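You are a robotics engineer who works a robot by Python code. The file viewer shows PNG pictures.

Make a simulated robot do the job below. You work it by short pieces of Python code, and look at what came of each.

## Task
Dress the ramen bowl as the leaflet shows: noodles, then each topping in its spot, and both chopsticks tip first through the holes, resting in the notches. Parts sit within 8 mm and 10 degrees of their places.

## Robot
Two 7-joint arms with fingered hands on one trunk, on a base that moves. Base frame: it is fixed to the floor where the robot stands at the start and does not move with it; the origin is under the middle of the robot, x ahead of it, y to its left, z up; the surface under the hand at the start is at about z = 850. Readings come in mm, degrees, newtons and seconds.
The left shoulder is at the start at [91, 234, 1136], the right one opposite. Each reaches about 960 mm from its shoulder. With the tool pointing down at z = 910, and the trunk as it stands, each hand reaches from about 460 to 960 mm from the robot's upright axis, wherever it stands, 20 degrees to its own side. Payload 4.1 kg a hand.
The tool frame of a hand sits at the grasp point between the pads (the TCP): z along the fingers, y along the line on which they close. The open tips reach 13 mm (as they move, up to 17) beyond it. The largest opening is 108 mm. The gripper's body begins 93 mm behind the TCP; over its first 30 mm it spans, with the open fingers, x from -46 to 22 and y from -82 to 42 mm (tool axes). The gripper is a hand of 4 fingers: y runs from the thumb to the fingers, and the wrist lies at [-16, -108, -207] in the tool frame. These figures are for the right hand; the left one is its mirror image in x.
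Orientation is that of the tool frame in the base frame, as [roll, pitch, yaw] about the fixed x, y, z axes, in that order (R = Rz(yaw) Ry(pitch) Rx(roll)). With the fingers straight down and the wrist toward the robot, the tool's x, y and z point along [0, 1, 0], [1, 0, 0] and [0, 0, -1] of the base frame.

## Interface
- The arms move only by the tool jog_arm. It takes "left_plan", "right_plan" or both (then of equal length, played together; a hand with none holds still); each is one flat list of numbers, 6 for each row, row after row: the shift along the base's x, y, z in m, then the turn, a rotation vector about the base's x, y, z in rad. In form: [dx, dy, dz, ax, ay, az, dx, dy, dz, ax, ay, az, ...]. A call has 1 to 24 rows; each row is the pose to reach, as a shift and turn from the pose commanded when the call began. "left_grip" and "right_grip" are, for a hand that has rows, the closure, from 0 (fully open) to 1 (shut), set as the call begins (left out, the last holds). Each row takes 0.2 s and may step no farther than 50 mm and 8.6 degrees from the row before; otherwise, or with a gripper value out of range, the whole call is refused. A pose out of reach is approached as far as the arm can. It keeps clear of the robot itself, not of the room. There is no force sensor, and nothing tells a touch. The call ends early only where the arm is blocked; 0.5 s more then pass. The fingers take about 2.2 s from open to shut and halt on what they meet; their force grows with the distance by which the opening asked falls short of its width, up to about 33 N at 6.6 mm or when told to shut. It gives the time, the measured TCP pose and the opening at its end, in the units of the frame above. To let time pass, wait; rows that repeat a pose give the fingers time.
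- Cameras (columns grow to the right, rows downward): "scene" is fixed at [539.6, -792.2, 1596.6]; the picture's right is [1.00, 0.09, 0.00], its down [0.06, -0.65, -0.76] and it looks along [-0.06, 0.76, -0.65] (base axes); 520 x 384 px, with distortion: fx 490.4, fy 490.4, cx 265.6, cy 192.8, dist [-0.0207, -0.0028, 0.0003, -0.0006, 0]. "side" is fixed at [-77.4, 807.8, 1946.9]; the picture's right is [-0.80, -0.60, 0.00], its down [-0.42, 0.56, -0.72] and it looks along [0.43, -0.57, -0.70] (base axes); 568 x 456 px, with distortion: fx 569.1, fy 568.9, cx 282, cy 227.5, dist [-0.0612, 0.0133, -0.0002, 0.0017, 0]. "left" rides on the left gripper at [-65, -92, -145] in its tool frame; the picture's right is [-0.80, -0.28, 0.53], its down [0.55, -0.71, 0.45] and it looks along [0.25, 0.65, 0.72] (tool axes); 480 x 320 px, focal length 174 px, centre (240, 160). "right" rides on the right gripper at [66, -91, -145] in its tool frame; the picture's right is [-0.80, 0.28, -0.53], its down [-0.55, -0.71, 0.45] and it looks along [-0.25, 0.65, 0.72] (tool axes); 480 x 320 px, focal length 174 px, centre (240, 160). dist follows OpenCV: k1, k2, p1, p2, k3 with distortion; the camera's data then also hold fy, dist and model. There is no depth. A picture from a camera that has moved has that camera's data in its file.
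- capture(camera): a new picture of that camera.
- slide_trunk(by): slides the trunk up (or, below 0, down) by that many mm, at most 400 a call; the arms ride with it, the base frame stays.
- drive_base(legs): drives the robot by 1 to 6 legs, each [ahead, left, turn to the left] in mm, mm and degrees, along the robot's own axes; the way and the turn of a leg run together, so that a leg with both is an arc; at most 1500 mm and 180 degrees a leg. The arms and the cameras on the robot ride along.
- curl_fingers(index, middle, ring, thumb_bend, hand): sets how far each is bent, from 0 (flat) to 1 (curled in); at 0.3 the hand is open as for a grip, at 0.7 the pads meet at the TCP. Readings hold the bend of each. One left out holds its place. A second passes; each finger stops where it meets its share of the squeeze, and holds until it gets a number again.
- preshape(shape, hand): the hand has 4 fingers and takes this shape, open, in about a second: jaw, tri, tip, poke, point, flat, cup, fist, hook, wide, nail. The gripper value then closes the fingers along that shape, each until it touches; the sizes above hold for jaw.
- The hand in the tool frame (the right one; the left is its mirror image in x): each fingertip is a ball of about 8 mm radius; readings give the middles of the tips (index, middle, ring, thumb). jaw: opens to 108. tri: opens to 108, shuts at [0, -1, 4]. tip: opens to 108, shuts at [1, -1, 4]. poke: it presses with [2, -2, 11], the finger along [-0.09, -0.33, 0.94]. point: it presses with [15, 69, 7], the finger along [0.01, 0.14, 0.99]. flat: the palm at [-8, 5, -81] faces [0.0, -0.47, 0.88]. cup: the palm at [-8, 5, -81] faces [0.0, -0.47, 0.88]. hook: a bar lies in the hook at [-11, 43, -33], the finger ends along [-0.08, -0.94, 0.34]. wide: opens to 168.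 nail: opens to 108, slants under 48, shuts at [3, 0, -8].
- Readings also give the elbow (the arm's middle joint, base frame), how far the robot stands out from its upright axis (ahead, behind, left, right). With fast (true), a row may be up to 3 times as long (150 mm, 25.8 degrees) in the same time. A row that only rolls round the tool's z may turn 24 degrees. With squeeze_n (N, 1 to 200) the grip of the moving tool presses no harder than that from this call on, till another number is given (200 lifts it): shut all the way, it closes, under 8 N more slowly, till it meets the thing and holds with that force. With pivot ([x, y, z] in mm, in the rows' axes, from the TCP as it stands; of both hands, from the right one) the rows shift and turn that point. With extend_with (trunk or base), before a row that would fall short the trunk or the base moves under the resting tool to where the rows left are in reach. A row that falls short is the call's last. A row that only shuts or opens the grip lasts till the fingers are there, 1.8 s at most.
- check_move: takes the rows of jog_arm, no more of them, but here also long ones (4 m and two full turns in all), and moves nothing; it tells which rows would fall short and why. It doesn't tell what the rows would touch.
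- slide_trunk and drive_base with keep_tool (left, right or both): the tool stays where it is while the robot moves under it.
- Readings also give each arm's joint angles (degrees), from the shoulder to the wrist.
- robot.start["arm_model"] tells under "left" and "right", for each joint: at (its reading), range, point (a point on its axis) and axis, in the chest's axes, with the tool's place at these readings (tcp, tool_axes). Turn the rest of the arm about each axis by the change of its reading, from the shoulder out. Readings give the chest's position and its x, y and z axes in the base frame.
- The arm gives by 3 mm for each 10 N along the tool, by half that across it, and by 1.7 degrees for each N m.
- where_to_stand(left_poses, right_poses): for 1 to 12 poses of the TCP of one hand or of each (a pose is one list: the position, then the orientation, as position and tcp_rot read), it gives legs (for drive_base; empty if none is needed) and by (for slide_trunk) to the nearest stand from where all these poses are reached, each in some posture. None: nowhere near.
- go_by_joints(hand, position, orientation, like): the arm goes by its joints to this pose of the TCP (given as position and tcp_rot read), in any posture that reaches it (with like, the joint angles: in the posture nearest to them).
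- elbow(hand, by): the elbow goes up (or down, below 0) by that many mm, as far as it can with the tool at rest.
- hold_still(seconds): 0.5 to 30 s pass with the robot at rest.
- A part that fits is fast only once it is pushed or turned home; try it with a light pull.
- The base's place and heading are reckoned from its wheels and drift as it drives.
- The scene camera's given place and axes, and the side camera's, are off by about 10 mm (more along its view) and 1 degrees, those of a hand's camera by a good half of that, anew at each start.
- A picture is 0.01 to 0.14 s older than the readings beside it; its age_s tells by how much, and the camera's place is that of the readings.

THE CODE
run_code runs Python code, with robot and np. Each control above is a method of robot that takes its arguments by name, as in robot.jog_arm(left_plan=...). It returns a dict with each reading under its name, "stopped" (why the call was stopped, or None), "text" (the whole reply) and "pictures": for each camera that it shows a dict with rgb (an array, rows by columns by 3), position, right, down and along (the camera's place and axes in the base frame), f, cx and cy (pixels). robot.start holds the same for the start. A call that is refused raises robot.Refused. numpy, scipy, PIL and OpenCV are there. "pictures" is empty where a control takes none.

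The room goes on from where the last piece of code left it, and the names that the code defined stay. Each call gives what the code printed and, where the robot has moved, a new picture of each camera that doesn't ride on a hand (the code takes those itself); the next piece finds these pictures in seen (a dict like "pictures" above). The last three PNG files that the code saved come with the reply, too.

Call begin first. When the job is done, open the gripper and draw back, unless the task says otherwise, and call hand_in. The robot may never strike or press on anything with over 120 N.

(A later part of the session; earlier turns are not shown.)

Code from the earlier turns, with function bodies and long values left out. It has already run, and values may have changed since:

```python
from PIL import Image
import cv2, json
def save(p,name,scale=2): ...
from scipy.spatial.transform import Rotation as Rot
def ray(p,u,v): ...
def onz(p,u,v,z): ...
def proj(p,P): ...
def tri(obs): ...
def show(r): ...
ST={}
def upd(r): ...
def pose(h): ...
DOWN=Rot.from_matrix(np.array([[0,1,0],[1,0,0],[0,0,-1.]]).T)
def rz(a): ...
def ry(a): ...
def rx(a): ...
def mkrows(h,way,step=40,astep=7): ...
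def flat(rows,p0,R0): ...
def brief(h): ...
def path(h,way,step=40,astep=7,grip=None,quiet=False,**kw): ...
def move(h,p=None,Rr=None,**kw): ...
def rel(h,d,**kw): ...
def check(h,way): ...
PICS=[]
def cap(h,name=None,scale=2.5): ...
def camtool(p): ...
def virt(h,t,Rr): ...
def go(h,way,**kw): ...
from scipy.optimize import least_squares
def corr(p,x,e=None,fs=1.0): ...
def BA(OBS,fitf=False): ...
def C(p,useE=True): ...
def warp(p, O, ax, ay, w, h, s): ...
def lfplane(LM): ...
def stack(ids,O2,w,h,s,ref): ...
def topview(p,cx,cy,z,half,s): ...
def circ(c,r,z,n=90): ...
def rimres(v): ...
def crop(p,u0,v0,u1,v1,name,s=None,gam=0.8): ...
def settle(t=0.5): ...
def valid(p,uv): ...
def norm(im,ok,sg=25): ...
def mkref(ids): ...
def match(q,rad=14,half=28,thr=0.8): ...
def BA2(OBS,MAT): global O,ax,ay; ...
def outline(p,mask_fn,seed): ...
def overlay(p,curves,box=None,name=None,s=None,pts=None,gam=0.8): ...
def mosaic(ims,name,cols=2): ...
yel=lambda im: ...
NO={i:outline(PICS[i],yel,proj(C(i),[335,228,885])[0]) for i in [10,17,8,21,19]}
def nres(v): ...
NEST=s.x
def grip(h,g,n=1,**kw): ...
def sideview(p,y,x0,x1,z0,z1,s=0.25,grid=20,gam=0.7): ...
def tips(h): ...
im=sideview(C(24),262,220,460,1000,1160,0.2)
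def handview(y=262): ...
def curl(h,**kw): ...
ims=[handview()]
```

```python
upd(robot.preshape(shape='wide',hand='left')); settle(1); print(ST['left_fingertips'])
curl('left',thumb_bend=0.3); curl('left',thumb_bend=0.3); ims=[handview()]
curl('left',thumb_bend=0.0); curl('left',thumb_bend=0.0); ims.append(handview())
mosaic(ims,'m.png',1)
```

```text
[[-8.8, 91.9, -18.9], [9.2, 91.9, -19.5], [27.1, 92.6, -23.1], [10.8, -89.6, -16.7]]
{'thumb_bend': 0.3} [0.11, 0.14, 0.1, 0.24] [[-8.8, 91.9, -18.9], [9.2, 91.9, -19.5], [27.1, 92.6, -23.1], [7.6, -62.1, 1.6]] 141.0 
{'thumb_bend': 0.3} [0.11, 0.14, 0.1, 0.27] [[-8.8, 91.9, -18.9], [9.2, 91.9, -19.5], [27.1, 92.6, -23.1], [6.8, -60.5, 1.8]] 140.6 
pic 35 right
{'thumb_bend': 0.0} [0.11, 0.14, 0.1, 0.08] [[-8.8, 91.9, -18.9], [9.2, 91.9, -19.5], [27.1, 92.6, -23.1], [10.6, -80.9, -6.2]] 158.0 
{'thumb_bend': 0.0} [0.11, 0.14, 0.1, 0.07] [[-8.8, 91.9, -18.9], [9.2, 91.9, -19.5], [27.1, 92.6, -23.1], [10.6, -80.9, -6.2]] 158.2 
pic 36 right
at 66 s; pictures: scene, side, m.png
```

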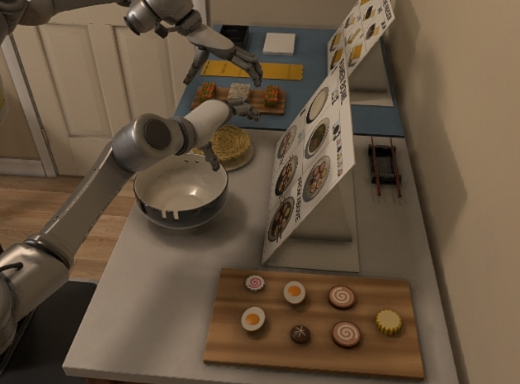

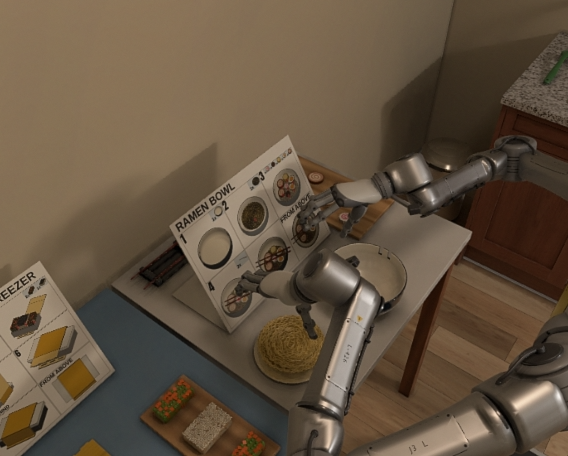

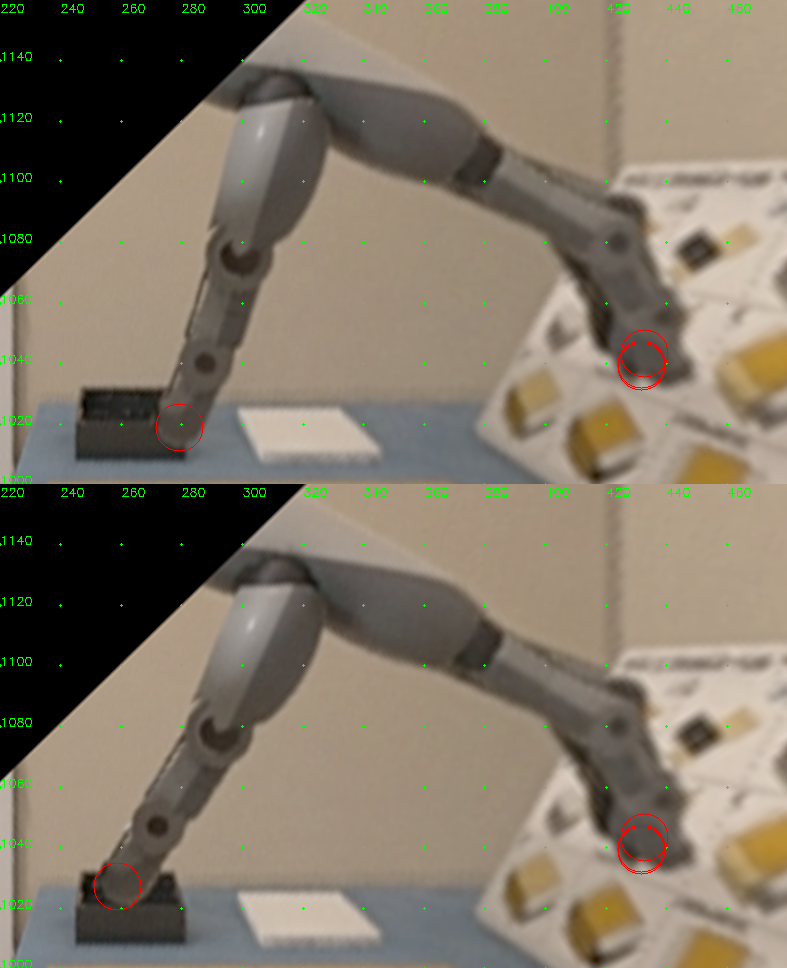

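```python
def tcp_for(ptool,Pw,Rr): return np.array(Pw,float)-Rr.apply(ptool)
def fine(h,p,Rr,tol=0.8,n=3,**kw):
    for k in range(n):
        move(h,p,Rr,quiet=True,**kw)
        if ST['stopped']: break
        settle()
        t,Q=pose(h)
        if np.linalg.norm(t-p)<tol+0.6 and np.degrees((Q*Rr.inv()).magnitude())<0.6: break
    brief(h)
yaw=-30; dA=rz(yaw).apply([1,0,0]); FB=np.array([9.2,91.9,-19.5])
Pf=np.array([NEST[0],NEST[1],879])+dA*90
Rp=rz(yaw)*ry(14)*DOWN
go('left',[(tcp_for(FB,Pf+[0,0,50],Rp),Rp)])
fine('left',tcp_for(FB,Pf,Rp),Rp,step=15)
print(tips('left'))
def look(cams,curves,box=None,name='m.png',cols=2):
    ims=[]
    for c in cams:
        p=cap(c); ims.append(overlay(C(p),curves,box.get(c) if box else None))
    mosaic(ims,name,cols)
look(['right','left','scene','side'],[circ(NEST,NEST[2],NEST[3],40),tips('left'),circ(NEST,105,870,9)])
```

```text
left t 67.5 [331.8, 223.5, 933.0] [-166.2, 0.2, 60.2] w 158.2 J [49.9, 63.8, -52.0, 126.0, 63.5, -75.9, 39.9] elb [79.6, 535.4, 1127.8] chest [-229.5, 0.6, 1201.1]  
left t 71.2 [331.6, 223.2, 882.4] [-166.1, -0.3, 60.4] w 158.7 J [45.6, 61.4, -54.8, 123.8, 56.7, -73.0, 39.4] elb [72.6, 534.1, 1096.9] chest [-229.2, -1.3, 1202.4]  
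[[408.777 169.259 878.624]
 [417.792 184.836 879.3  ]
 [427.968 199.622 882.72 ]
 [269.724 269.122 908.073]]
pic 37 right
pic 38 left
pic 39 scene
pic 40 side
at 71 s; pictures: scene, side, m.png
```

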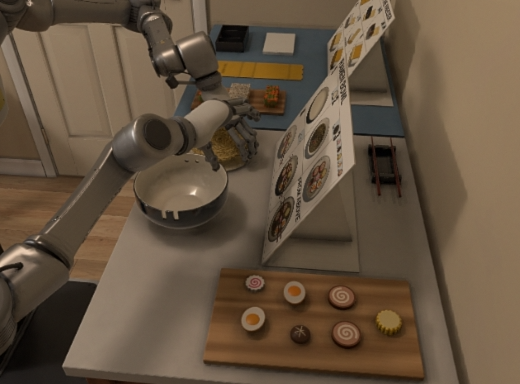

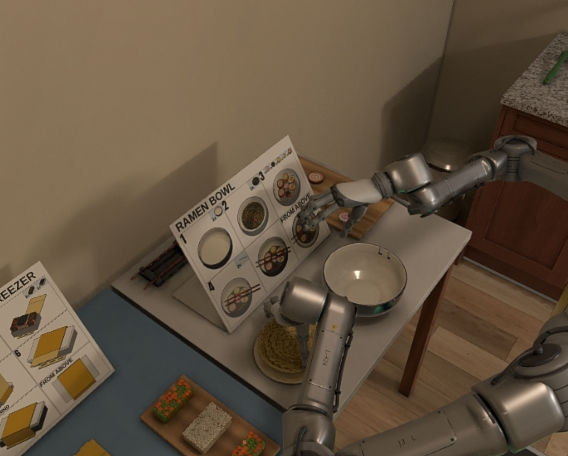

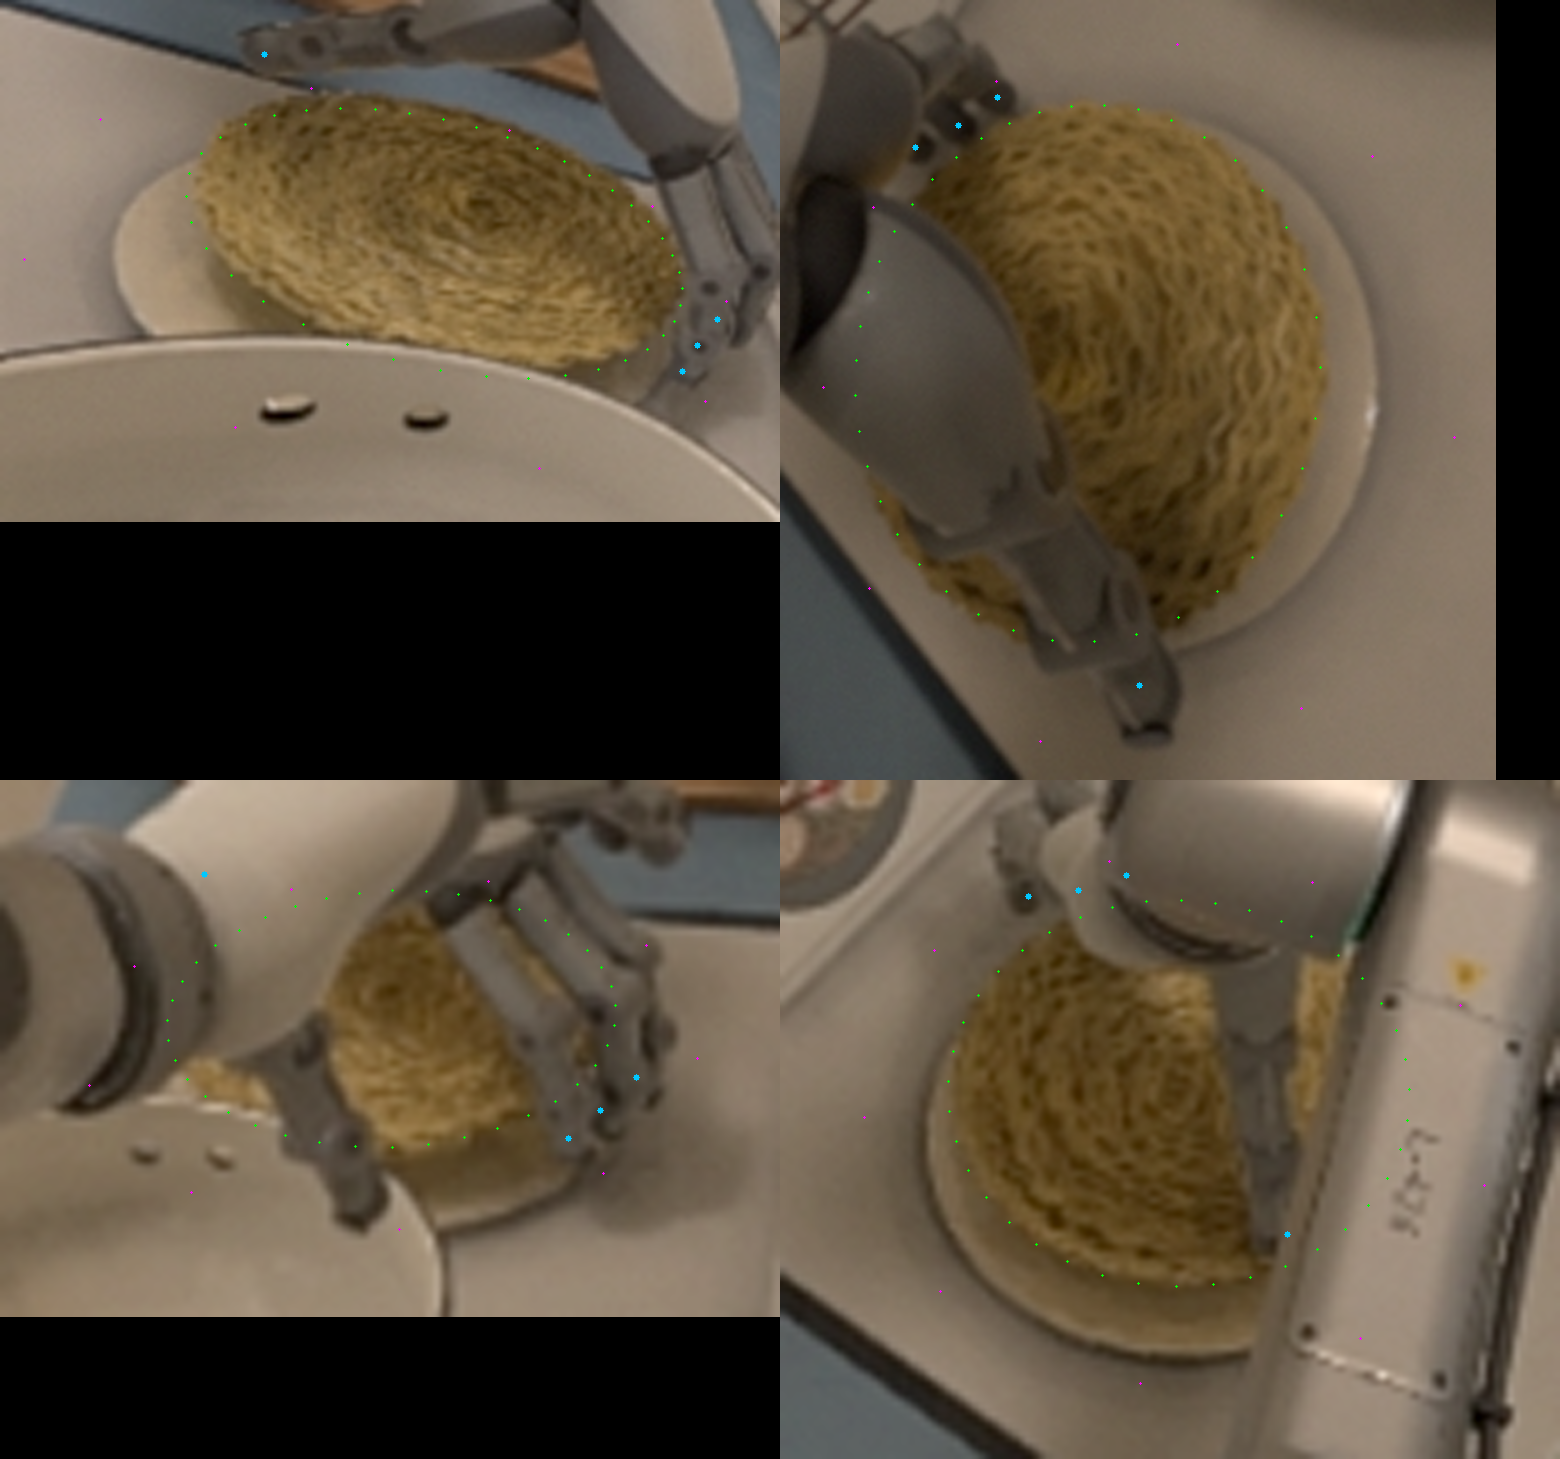

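```python
Pf=np.array([NEST[0],NEST[1],880])+dA*84
way=[(tcp_for(FB,Pf,rz(yaw)*ry(a)*DOWN),rz(yaw)*ry(a)*DOWN) for a in (14,12,10,8.5,7.5,6.5,5.5,4.8)]
path('left',way,step=3); settle(); brief('left'); print(tips('left'),ST['left_fingertips'])
look(['right','left'],[circ(NEST,NEST[2],885,40),tips('left'),circ(NEST,105,870,9)])
```

```text
left t 73.9 [328.6, 228.7, 868.2] [-175.1, 0.0, 59.7] w 162.2 J [37.4, 63.7, -52.6, 126.7, 46.7, -63.3, 39.9] elb [35.6, 546.7, 1079.9] chest [-229.4, -1.2, 1202.4]  
left t 74.4 [328.7, 228.5, 868.6] [-175.0, 0.0, 59.7] w 159.9 J [37.5, 63.7, -52.6, 126.6, 46.8, -63.4, 39.9] elb [35.6, 546.7, 1079.9] chest [-229.4, -1.3, 1202.4]  
[[404.845 173.696 880.506]
 [413.853 189.396 880.016]
 [423.757 204.341 883.541]
 [264.587 277.894 883.855]] [[-8.9, 92.0, -20.0], [9.2, 91.9, -19.5], [27.1, 92.6, -23.1], [10.3, -81.3, -8.2]]
pic 41 right
pic 42 left
at 74 s; pictures: scene, side, m.png
```

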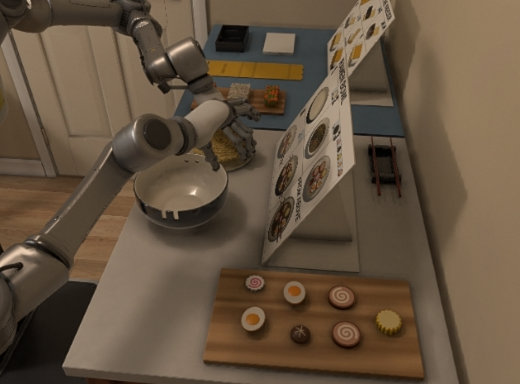

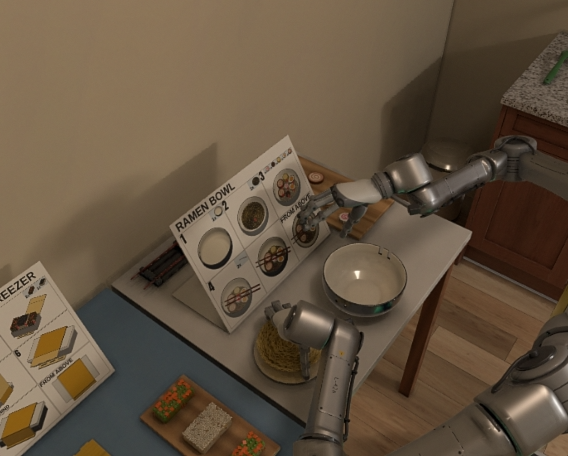

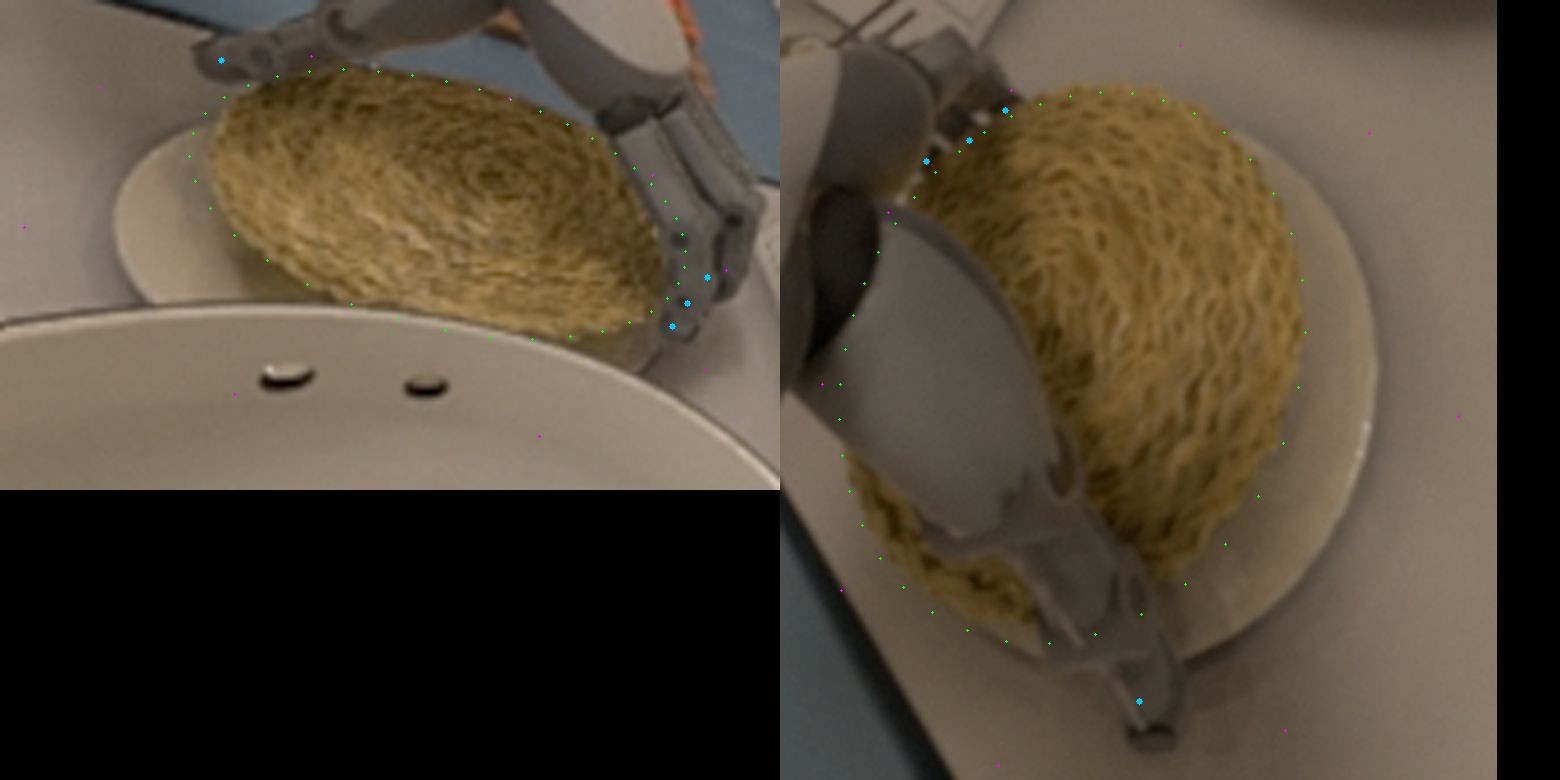

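```python
way=[(tcp_for(FB,Pf,rz(yaw)*ry(a)*DOWN),rz(yaw)*ry(a)*DOWN) for a in (5.5,6.5,7.5,8.5,10,12,14)]
Rp=way[-1][1]
way+=[(tcp_for(FB,Pf+dA*8,Rp),Rp,3),(tcp_for(FB,Pf+dA*8+[0,0,20],Rp),Rp,8),(tcp_for(FB,Pf+dA*8+[0,0,90],Rp),Rp,30)]
path('left',way,step=3); settle(1)
look(['right','left','scene','side'],[circ(NEST,NEST[2],885,40),circ(NEST,105,870,9)])
```

```text
left t 78.5 [333.7, 222.6, 973.0] [-166.3, 0.0, 60.0] w 161.3 J [53.3, 65.1, -49.8, 126.8, 68.1, -78.4, 40.0] elb [87.3, 535.4, 1150.5] chest [-229.6, 0.0, 1205.8]  
pic 43 right
pic 44 left
pic 45 scene
pic 46 side
at 79 s; pictures: scene, side, m.png
```

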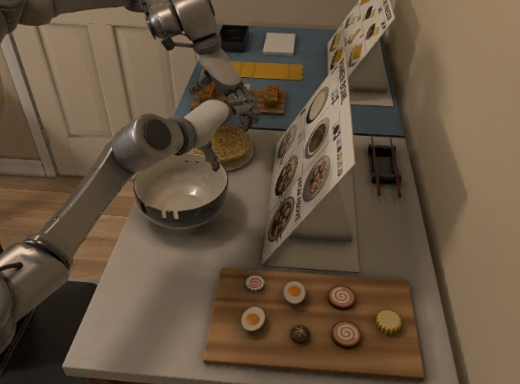

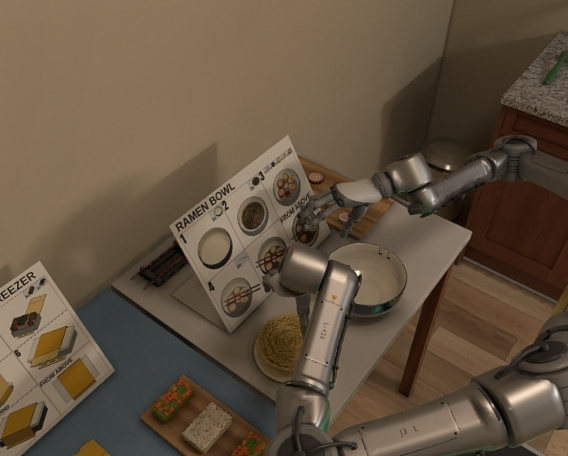

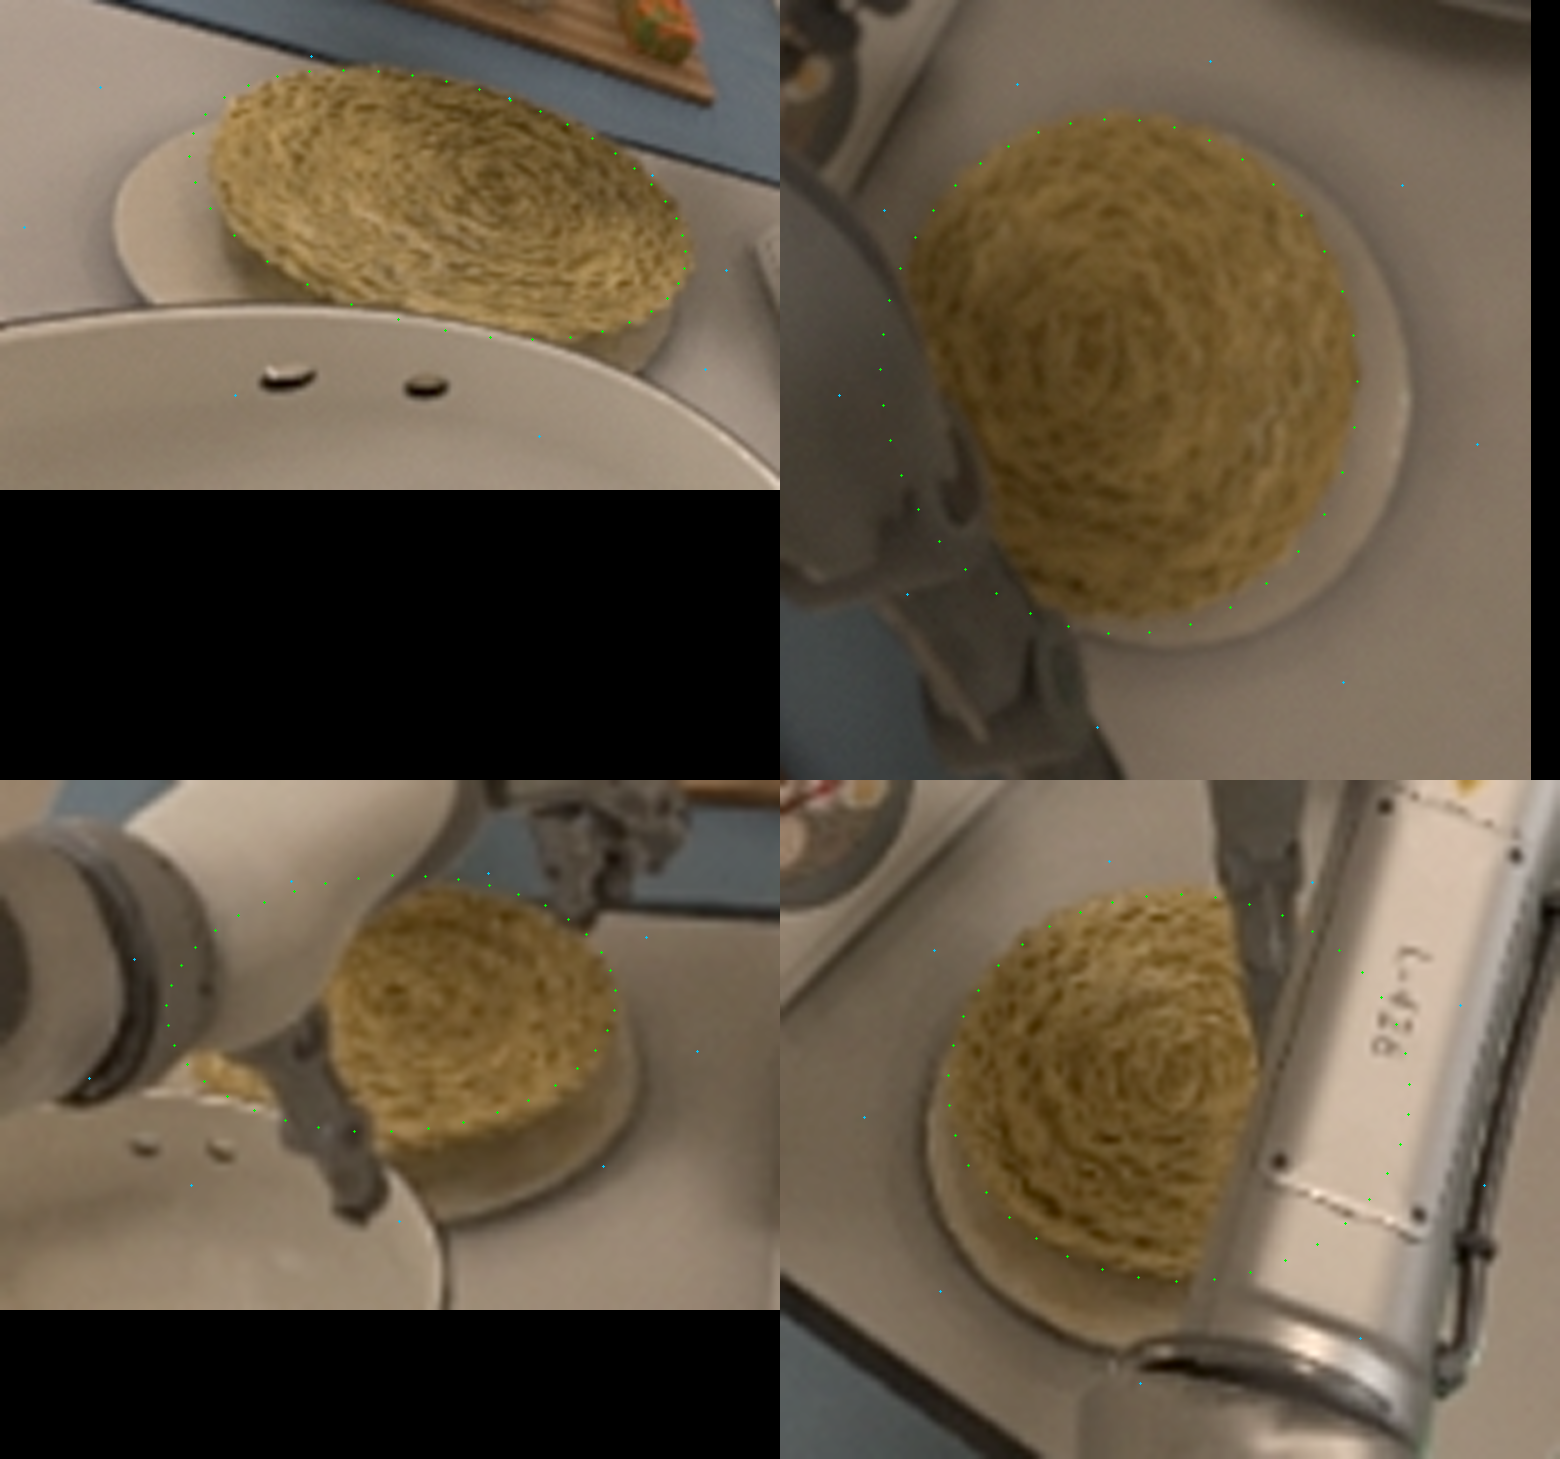

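```python
go('left',[([340,300,1060],rz(-10)*ry(14)*DOWN)]); upd(robot.preshape(shape='jaw',hand='left')); settle()
ids=[cap('left')['id'],cap('right')['id']]
go('right',[([360,-20,1070],rz(35)*ry(-5)*DOWN)]); settle(); ids.append(cap('right')['id'])
def fitnest(ids,c0):
    global NO
    NO={i:outline(PICS[i],yel,proj(C(i),c0)[0]) for i in ids}
    s=least_squares(nres,[c0[0],c0[1],76,c0[2]],loss='cauchy'); print('nest',s.x,np.median(abs(s.fun))); return s.x
NEST=fitnest(ids,[344,228,883])
mosaic([overlay(C(i),[circ(NEST,NEST[2],NEST[3])]) for i in ids],'m.png')
fa=np.array([0,np.sin(np.radians(42)),np.cos(np.radians(42))]); fn=np.array([0,-fa[2],fa[1]])
def clapR(u,s):
    u=np.array(u,float); z=np.array([0,0,1.]); s=np.radians(s)
    aw=-z*np.cos(s)+u*np.sin(s); nw=u*np.cos(s)+z*np.sin(s)
    return Rot.from_matrix(np.stack([aw,nw,np.cross(aw,nw)],1)@np.stack([fa,fn,np.cross(fa,fn)],1).T)
FT={'left':np.array([10.3,98.2,-18.6]),'right':np.array([-10.3,98.2,-18.6])}
U={'left':np.array([0,-1.,0]),'right':np.array([0,1.,0])}
def clap(h,P,s): Rr=clapR(U[h],s); return (tcp_for(FT[h],P,Rr),Rr)
def check2(wl,wr):
    a={}
    for h,w in(('left',wl),('right',wr)):
        p0,R0=pose(h); a[h+'_plan']=flat([(np.array(x[0],float),x[1]) for x in w],p0,R0)
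    return robot.check_move(**a)['text']
wl=[clap('left',[344,340,1000],18),clap('left',[344,307,872],18),clap('left',[344,307,985],18),clap('left',[298,79,985],18),clap('left',[298,97,952],0)]
wr=[clap('right',[344,120,1000],18),clap('right',[344,149,872],18),clap('right',[344,149,985],18),clap('right',[298,-79,985],18),clap('right',[298,-42,874],22)]
print(wl[1][0],wr[1][0])
print(check2(wl,wr))
```

```text
left t 80.7 [341.0, 301.3, 1060.6] [-166.0, 0.1, 80.1] w 161.3 J [57.1, 75.3, -42.4, 125.4, 77.1, -85.2, 51.2] elb [51.6, 568.3, 1212.6] chest [-229.5, 0.3, 1205.8]  
pic 47 left
pic 48 right
right t 83.7 [358.6, -17.6, 1070.9] [175.0, -0.3, 125.0] w 107.8 J [73.4, 49.7, -62.5, 127.6, 53.4, -72.8, 60.4] elb [185.6, -433.8, 1199.3] chest [-229.1, 1.3, 1207.6]  
pic 49 right
nest [342.351 227.289  74.909 887.94 ] 0.9120676801284446
[354.3   241.792 947.744] [354.3   214.208 947.744]
every row is in reach
left fingertips at the last pose, as now bent (base frame): [[317.0, 53.0, 959.0], [298.0, 54.0, 959.0], [281.0, 57.0, 961.0], [301.0, -36.0, 1042.0]]
right fingertips at the last pose, as now bent (base frame): [[318.0, -6.0, 897.0], [299.0, -6.0, 896.0], [281.0, -10.0, 898.0], [302.0, 46.0, 1007.0]]
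at 84 s; pictures: scene, side, m.png
```

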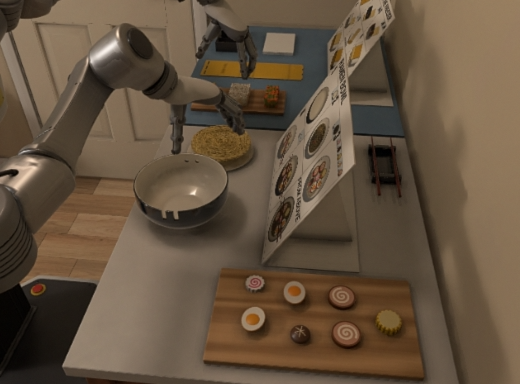

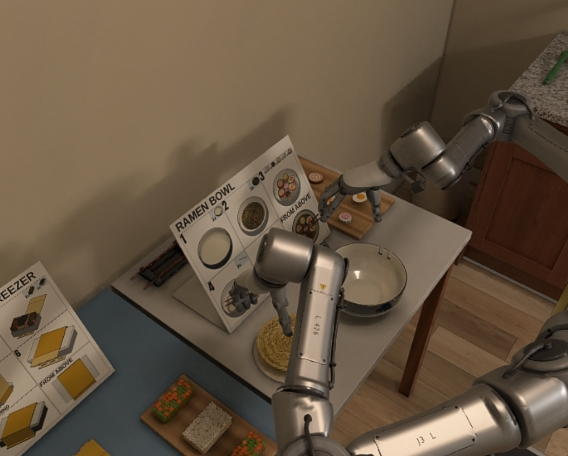

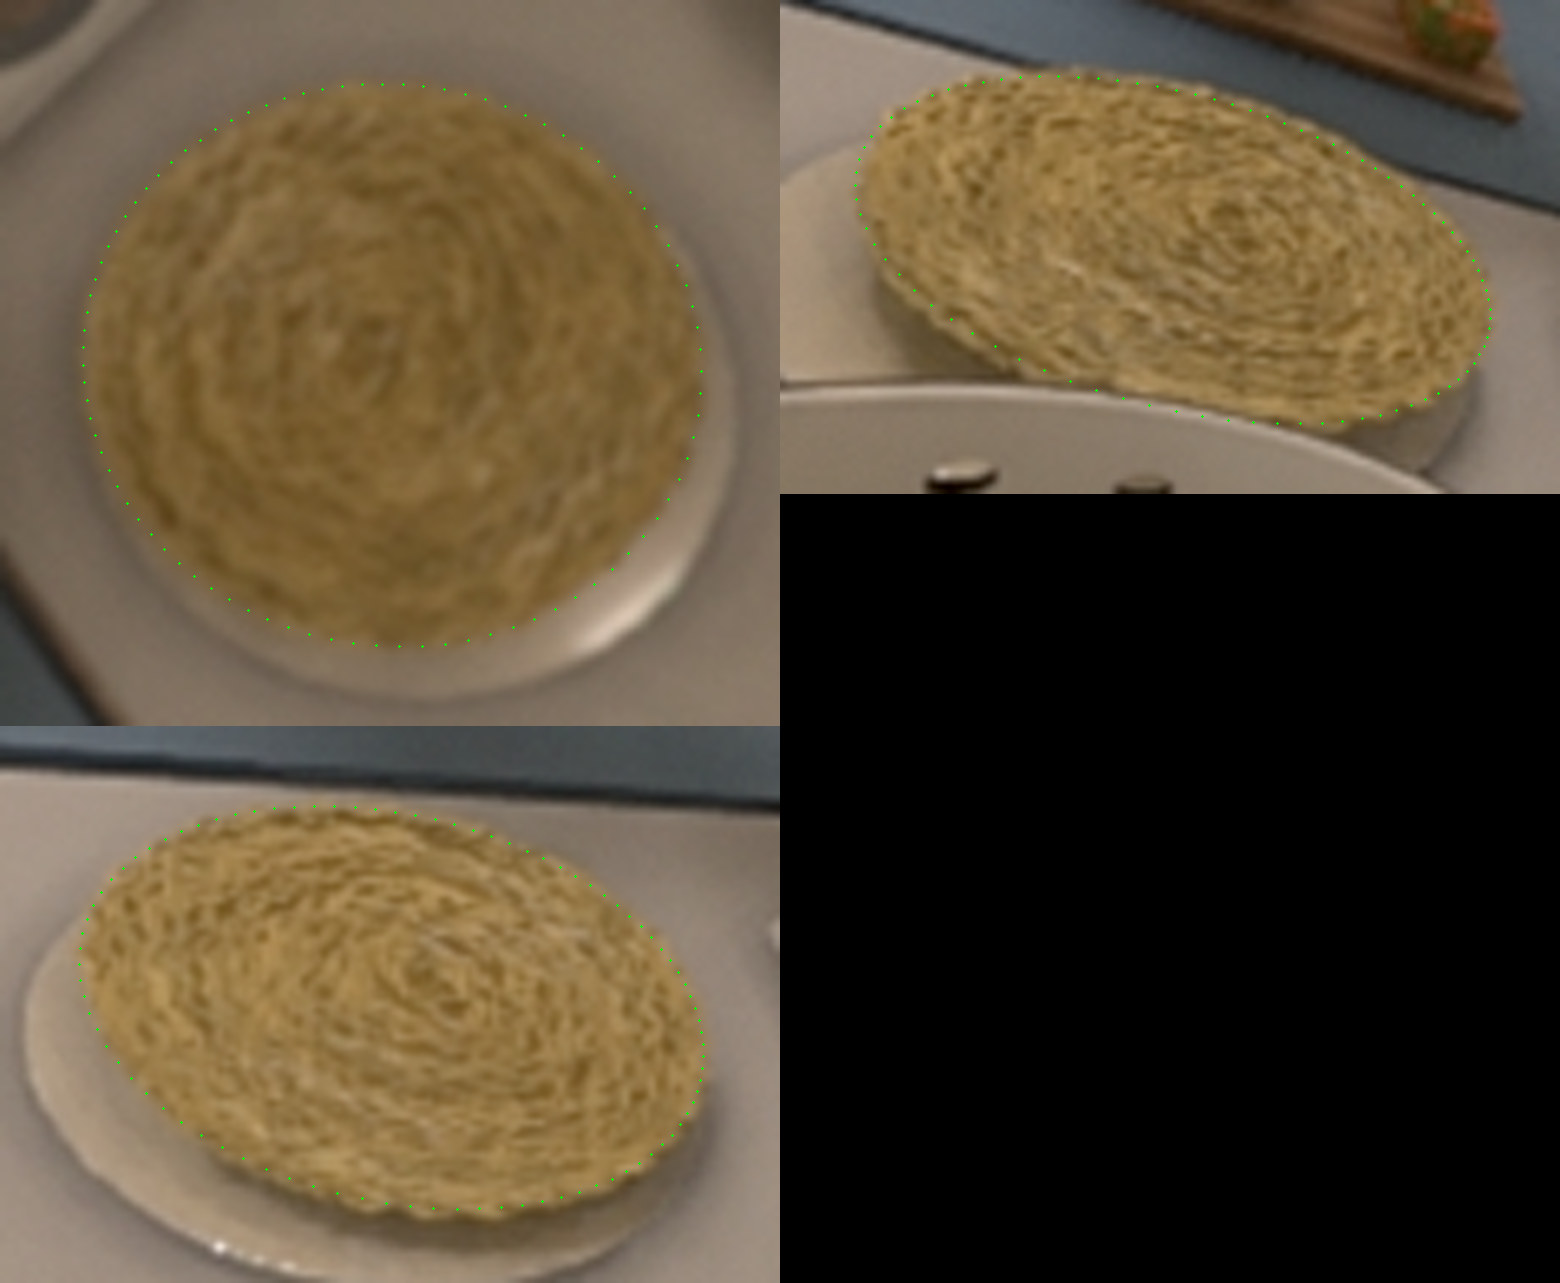

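```python
for h in('left','right'):
    upd(robot.preshape(shape='flat',hand=h))
    curl(h,index=0.05,ring=0.05,middle=0.9); curl(h,index=0.05,ring=0.05,middle=0.9)
go('left',[clap('left',[344,360,1000],18)])
go('right',[clap('right',[330,20,1010],18),clap('right',[344,110,1000],18)]); settle()
print(tips('left'),tips('right'))
cap('left','l.png'); cap('right','r.png'); crop(cap('scene'),60,0,360,240,'c.png');
```

```text
{'index': 0.05, 'ring': 0.05, 'middle': 0.9} [0.04, 0.37, 0.05, 0.74] [[-11.7, 99.0, -20.9], [11.6, 48.2, 12.8], [33.8, 99.4, -19.3], [-14.4, 53.3, -29.6]] 32.0 
{'index': 0.05, 'ring': 0.05, 'middle': 0.9} [0.05, 0.8, 0.05, 0.74] [[-11.6, 97.5, -20.1], [11.2, -14.8, -13.2], [33.8, 99.4, -19.3], [-14.4, 53.3, -29.6]] 31.2 
{'index': 0.05, 'ring': 0.05, 'middle': 0.9} [0.05, 0.37, 0.05, 0.31] [[12.0, 97.8, -19.8], [-9.7, 47.7, 12.6], [-33.0, 99.0, -20.4], [13.9, 53.3, -30.5]] 30.5 
{'index': 0.05, 'ring': 0.05, 'middle': 0.9} [0.05, 0.79, 0.05, 0.31] [[12.0, 97.8, -19.8], [-11.0, -13.9, -14.0], [-33.0, 99.0, -20.4], [13.9, 53.3, -30.5]] 30.5 
left t 95.6 [353.9, 293.5, 1074.7] [-119.9, 0.1, 179.9] w 31.1 J [53.5, 77.5, -36.6, 110.2, 109.7, -86.8, 135.2] elb [33.2, 575.4, 1215.7] chest [-229.0, 1.2, 1207.6]  
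right t 102.1 [354.6, 178.2, 1073.8] [-120.2, 0.2, 0.3] w 30.4 J [123.2, 27.4, -109.0, 98.1, 134.7, -36.6, 160.1] elb [179.9, -205.2, 1440.1] chest [-228.2, 3.0, 1206.2]  
[[ 365.645  359.607 1000.418]
 [ 343.092  322.911 1108.797]
 [ 320.249  359.939  998.292]
 [ 368.346  345.804 1043.475]] [[ 366.887  112.254  998.992]
 [ 344.868  149.816 1107.539]
 [ 320.585  111.819  998.225]
 [ 368.871  125.402 1042.828]]
pic 50 left
pic 51 right
pic 52 scene
at 103 s; pictures: scene, side, l.png, r.png, c.png
```

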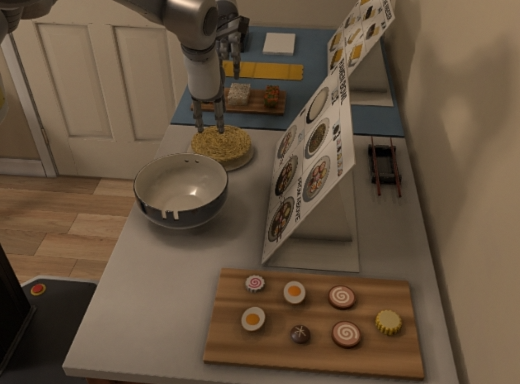

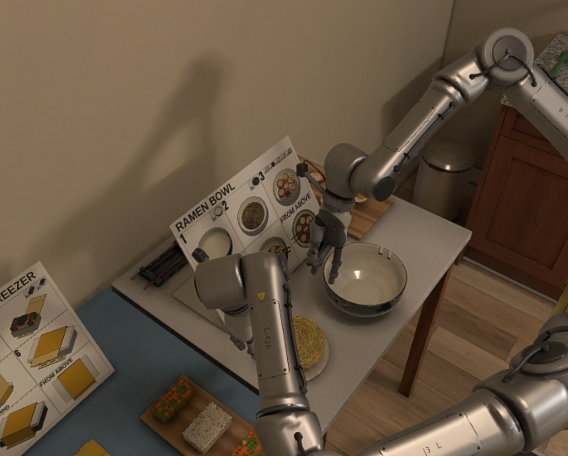

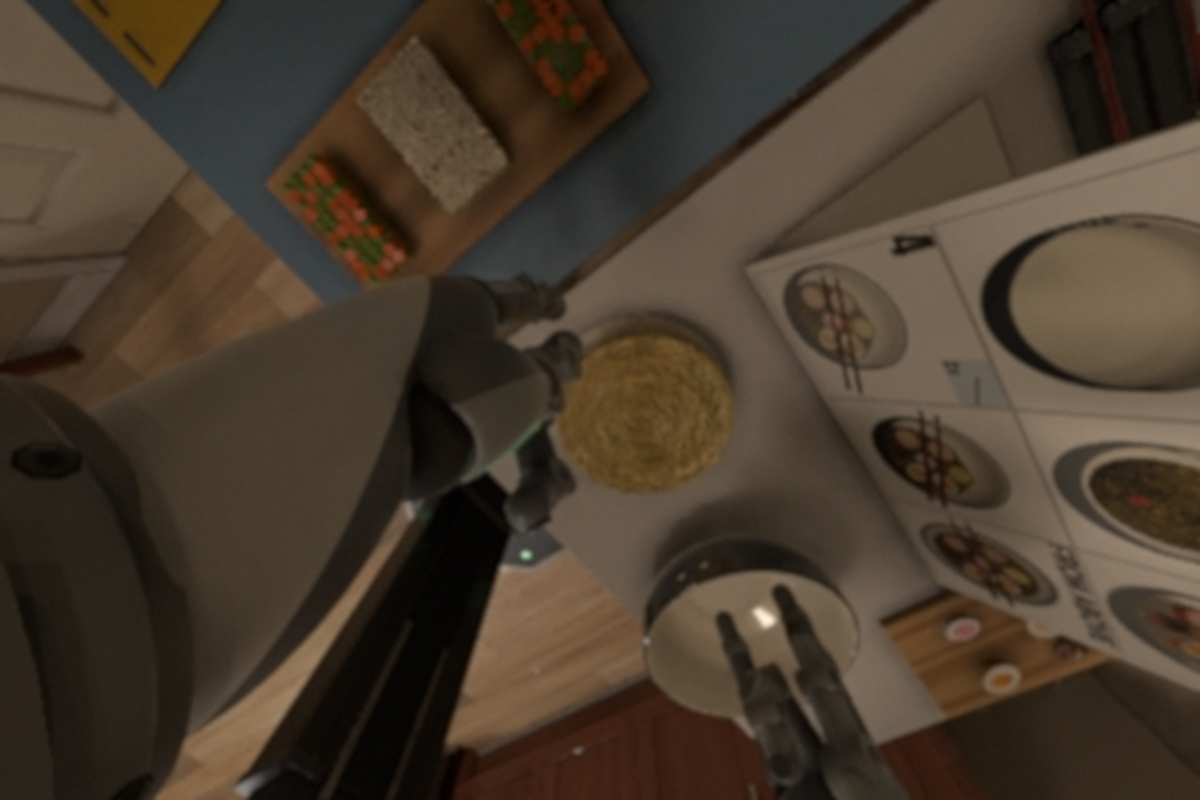

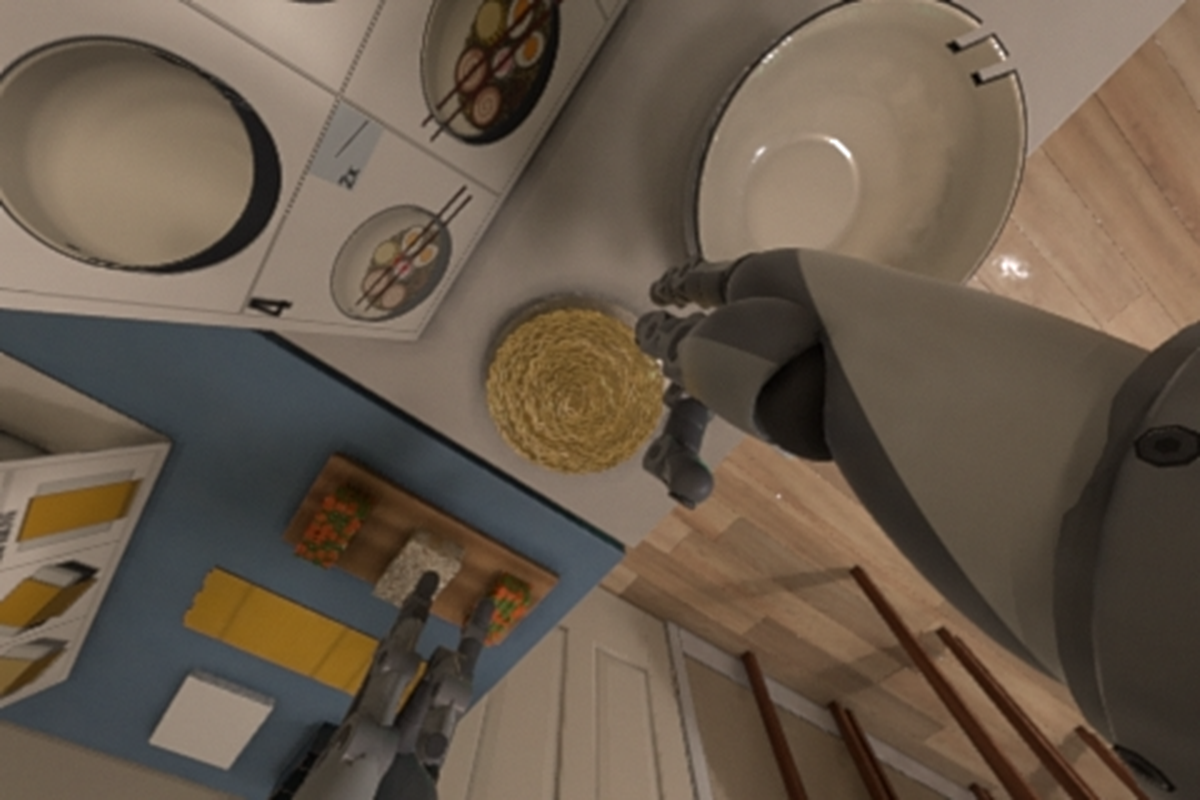

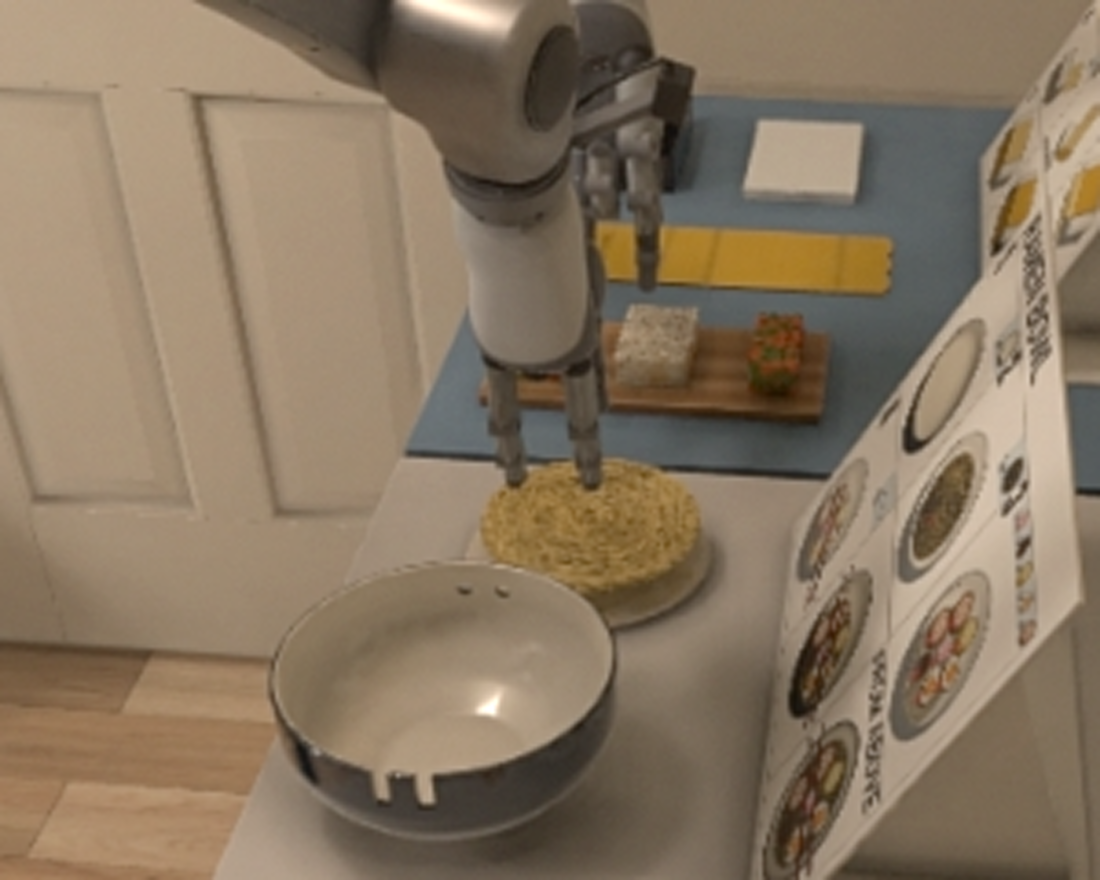

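```python
CMD={}
def sync(*hs):
    for h in hs or ('left','right'): CMD[h]=pose(h)
def play(rows,**kw):
    # rows: dict hand -> list of (pos,Rot), equal length; relative to the commanded pose
    n=len(next(iter(rows.values())))
    for k in range(0,n,24):
        a={h+'_plan':flat(rows[h][k:k+24],*CMD[h]) for h in rows}
        r=upd(robot.jog_arm(**a,**kw))
        if r['stopped']: print('STOPPED',r['stopped']); return r
        for h in rows: CMD[h]=rows[h][k:k+24][-1]
    return r
def interp(h,way,n):
    p0,R0=CMD[h]; p,Rr=way; rv=(Rr*R0.inv()).as_rotvec()
    return [(p0+(p-p0)*i/n,Rot.from_rotvec(rv*i/n)*R0) for i in range(1,n+1)]
FT={h:(np.array(ST[h+'_fingertips'][0])+ST[h+'_fingertips'][2])/2 for h in FT}
KT={h:FT[h]-9*fa+8*fn for h in FT}
def cr(v):
    # v: centre x,y,z, half distance, tilt, slant left, slant right
    c=np.array(v[:3]); d=v[3]*np.array([0,np.cos(np.radians(v[4])),np.sin(np.radians(v[4]))])
    Rl=clapR(U['left'],v[5]); Rr=clapR(U['right'],v[6])
    return (tcp_for(KT['left'],c+d,Rl),Rl),(tcp_for(KT['right'],c-d,Rr),Rr)
def cradle(v,n,smooth=True):
    global CV
    v=np.array(v,float); ts=np.arange(1,n+1)/n
    if smooth: ts=0.5-0.5*np.cos(np.pi*ts)
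    ps=[cr(CV+(v-CV)*t) for t in ts]
    r=play({'left':[p[0] for p in ps],'right':[p[1] for p in ps]}); CV=v; kstate(); return r
def kstate():
    K={}
    for h in FT:
        t,Q=pose(h); f=(np.array(ST[h+'_fingertips'][0])+ST[h+'_fingertips'][2])/2
        K[h]=t+Q.apply(f-9*fa+8*fn); df=f-FT[h]
        print(' ',h,'K',K[h].round(1),'tcp err',(t-CMD[h][0]).round(1),'rot',np.degrees((Q*CMD[h][1].inv()).as_rotvec()).round(1),'finger give',round(-df@fn,1),'J',ST[h+'_joint angles'])
    print('  half',round(np.linalg.norm(K['left']-K['right'])/2,1),'cmd',CV[3],'t',ST['clock'])
sync(); CV=np.array([343,228,1000,100,0,18,18.]); a,b=cr(CV)
play({'left':interp('left',a,4),'right':interp('right',b,4)}); settle(); kstate()
cradle([343,228,985,72,0,18,18],6); settle(); kstate()
cradle([343,228,1080,72,0,18,18],12)
cradle([320,125,1080,72,0,18,18],12)
cradle([298,22,1080,72,0,18,18],12)
cradle([298,22,1060,72,30,0,22],16); settle(); kstate()
cap('left','l.png'); cap('right','r.png')
```

```text
left K [ 343.1  328.  1000.8] tcp err [-0.1  0.1  0.9] rot [-0.1 -0.1 -0.1] finger give 0.0 J [55.1, 75.7, -38.8, 112.7, 108.1, -85.0, 138.9]
  right K [ 343.   126.  1002.4] tcp err [ 0.6 -1.7  2.1] rot [-0.3  0.2 -0.3] finger give 0.0 J [123.0, 25.5, -109.5, 97.3, 134.2, -35.3, 161.6]
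  half 101.0 cmd 100.0 t 104.3
  left K [342.7 299.2 984. ] tcp err [-0.5 -0.7 -0.9] rot [-0.1 -0.1 -0.1] finger give 0.0 J [55.2, 72.8, -40.5, 114.8, 105.2, -83.4, 142.7]
  right K [341.8 153.7 986.4] tcp err [-0.6 -2.   1.1] rot [-0.3  0.2 -0.3] finger give 0.0 J [121.9, 21.2, -108.9, 93.6, 133.5, -35.1, 162.9]
  half 72.7 cmd 72.0 t 105.9
  left K [342.8 299.2 984.1] tcp err [-0.4 -0.7 -0.8] rot [-0.1 -0.1 -0.1] finger give 0.0 J [55.2, 72.8, -40.5, 114.8, 105.2, -83.4, 142.6]
  right K [341.9 153.6 986.5] tcp err [-0.5 -2.1  1.2] rot [-0.3  0.2 -0.3] finger give 0.0 J [121.9, 21.2, -108.9, 93.6, 133.5, -35.1, 162.9]
  half 72.8 cmd 72.0 t 106.4
  left K [ 344.2  300.2 1079.4] tcp err [ 1.   0.3 -0.5] rot [-0.1 -0.1 -0.1] finger give 0.0 J [64.4, 74.1, -36.9, 111.5, 113.3, -91.6, 145.3]
  right K [ 340.6  156.  1082.3] tcp err [-1.8  0.3  2. ] rot [-0.3  0.2 -0.3] finger give 0.0 J [126.2, 25.7, -102.3, 90.4, 137.9, -46.2, 161.3]
  half 72.1 cmd 72.0 t 109.3
  left K [ 321.3  196.3 1080.5] tcp err [ 1.1 -0.6  0.6] rot [-0.1 -0.1 -0.1] finger give 0.0 J [69.5, 66.1, -40.1, 120.0, 109.7, -88.2, 161.1]
  right K [ 320.1   50.1 1080.8] tcp err [ 0.7 -2.7  0.6] rot [-0.2  0.2 -0.3] finger give 0.0 J [129.0, 39.6, -107.8, 107.2, 137.8, -41.2, 159.0]
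  half 73.1 cmd 72.0 t 111.9
  left K [ 297.8   95.4 1080.2] tcp err [-0.4  1.5  0.3] rot [-0.1 -0.1 -0.1] finger give 0.0 J [85.6, 60.9, -58.5, 123.8, 108.9, -75.3, 172.6]
  right K [ 295.9  -52.4 1081.9] tcp err [-1.5 -2.2  1.7] rot [-0.2  0.2 -0.3] finger give 0.0 J [130.6, 54.0, -112.6, 119.3, 136.2, -41.2, 154.6]
  half 73.9 cmd 72.0 t 114.9
  left K [ 297.7   84.5 1095.7] tcp err [ 0.2  0.2 -0.3] rot [-0.   0.3  0.2] finger give 0.0 J [114.3, 52.3, -88.4, 117.1, 117.5, -72.6, 173.0]
  right K [ 296.1  -41.8 1024.9] tcp err [-1.  -1.2  0.5] rot [-0.3  0.3 -0.5] finger give 0.0 J [126.2, 52.1, -116.6, 122.7, 131.1, -29.8, 155.5]
  half 72.4 cmd 72.0 t 119.0
  left K [ 297.7   84.4 1095.7] tcp err [ 0.2  0.1 -0.3] rot [-0.   0.3  0.2] finger give 0.0 J [114.3, 52.3, -88.4, 117.1, 117.5, -72.6, 173.0]
  right K [ 296.2  -41.9 1024.8] tcp err [-1.  -1.2  0.4] rot [-0.3  0.3 -0.4] finger give 0.0 J [126.2, 52.0, -116.6, 122.7, 131.2, -29.8, 155.4]
  half 72.4 cmd 72.0 t 119.5
pic 53 left
pic 54 right
at 119 s; pictures: scene, side, l.png, r.png
```

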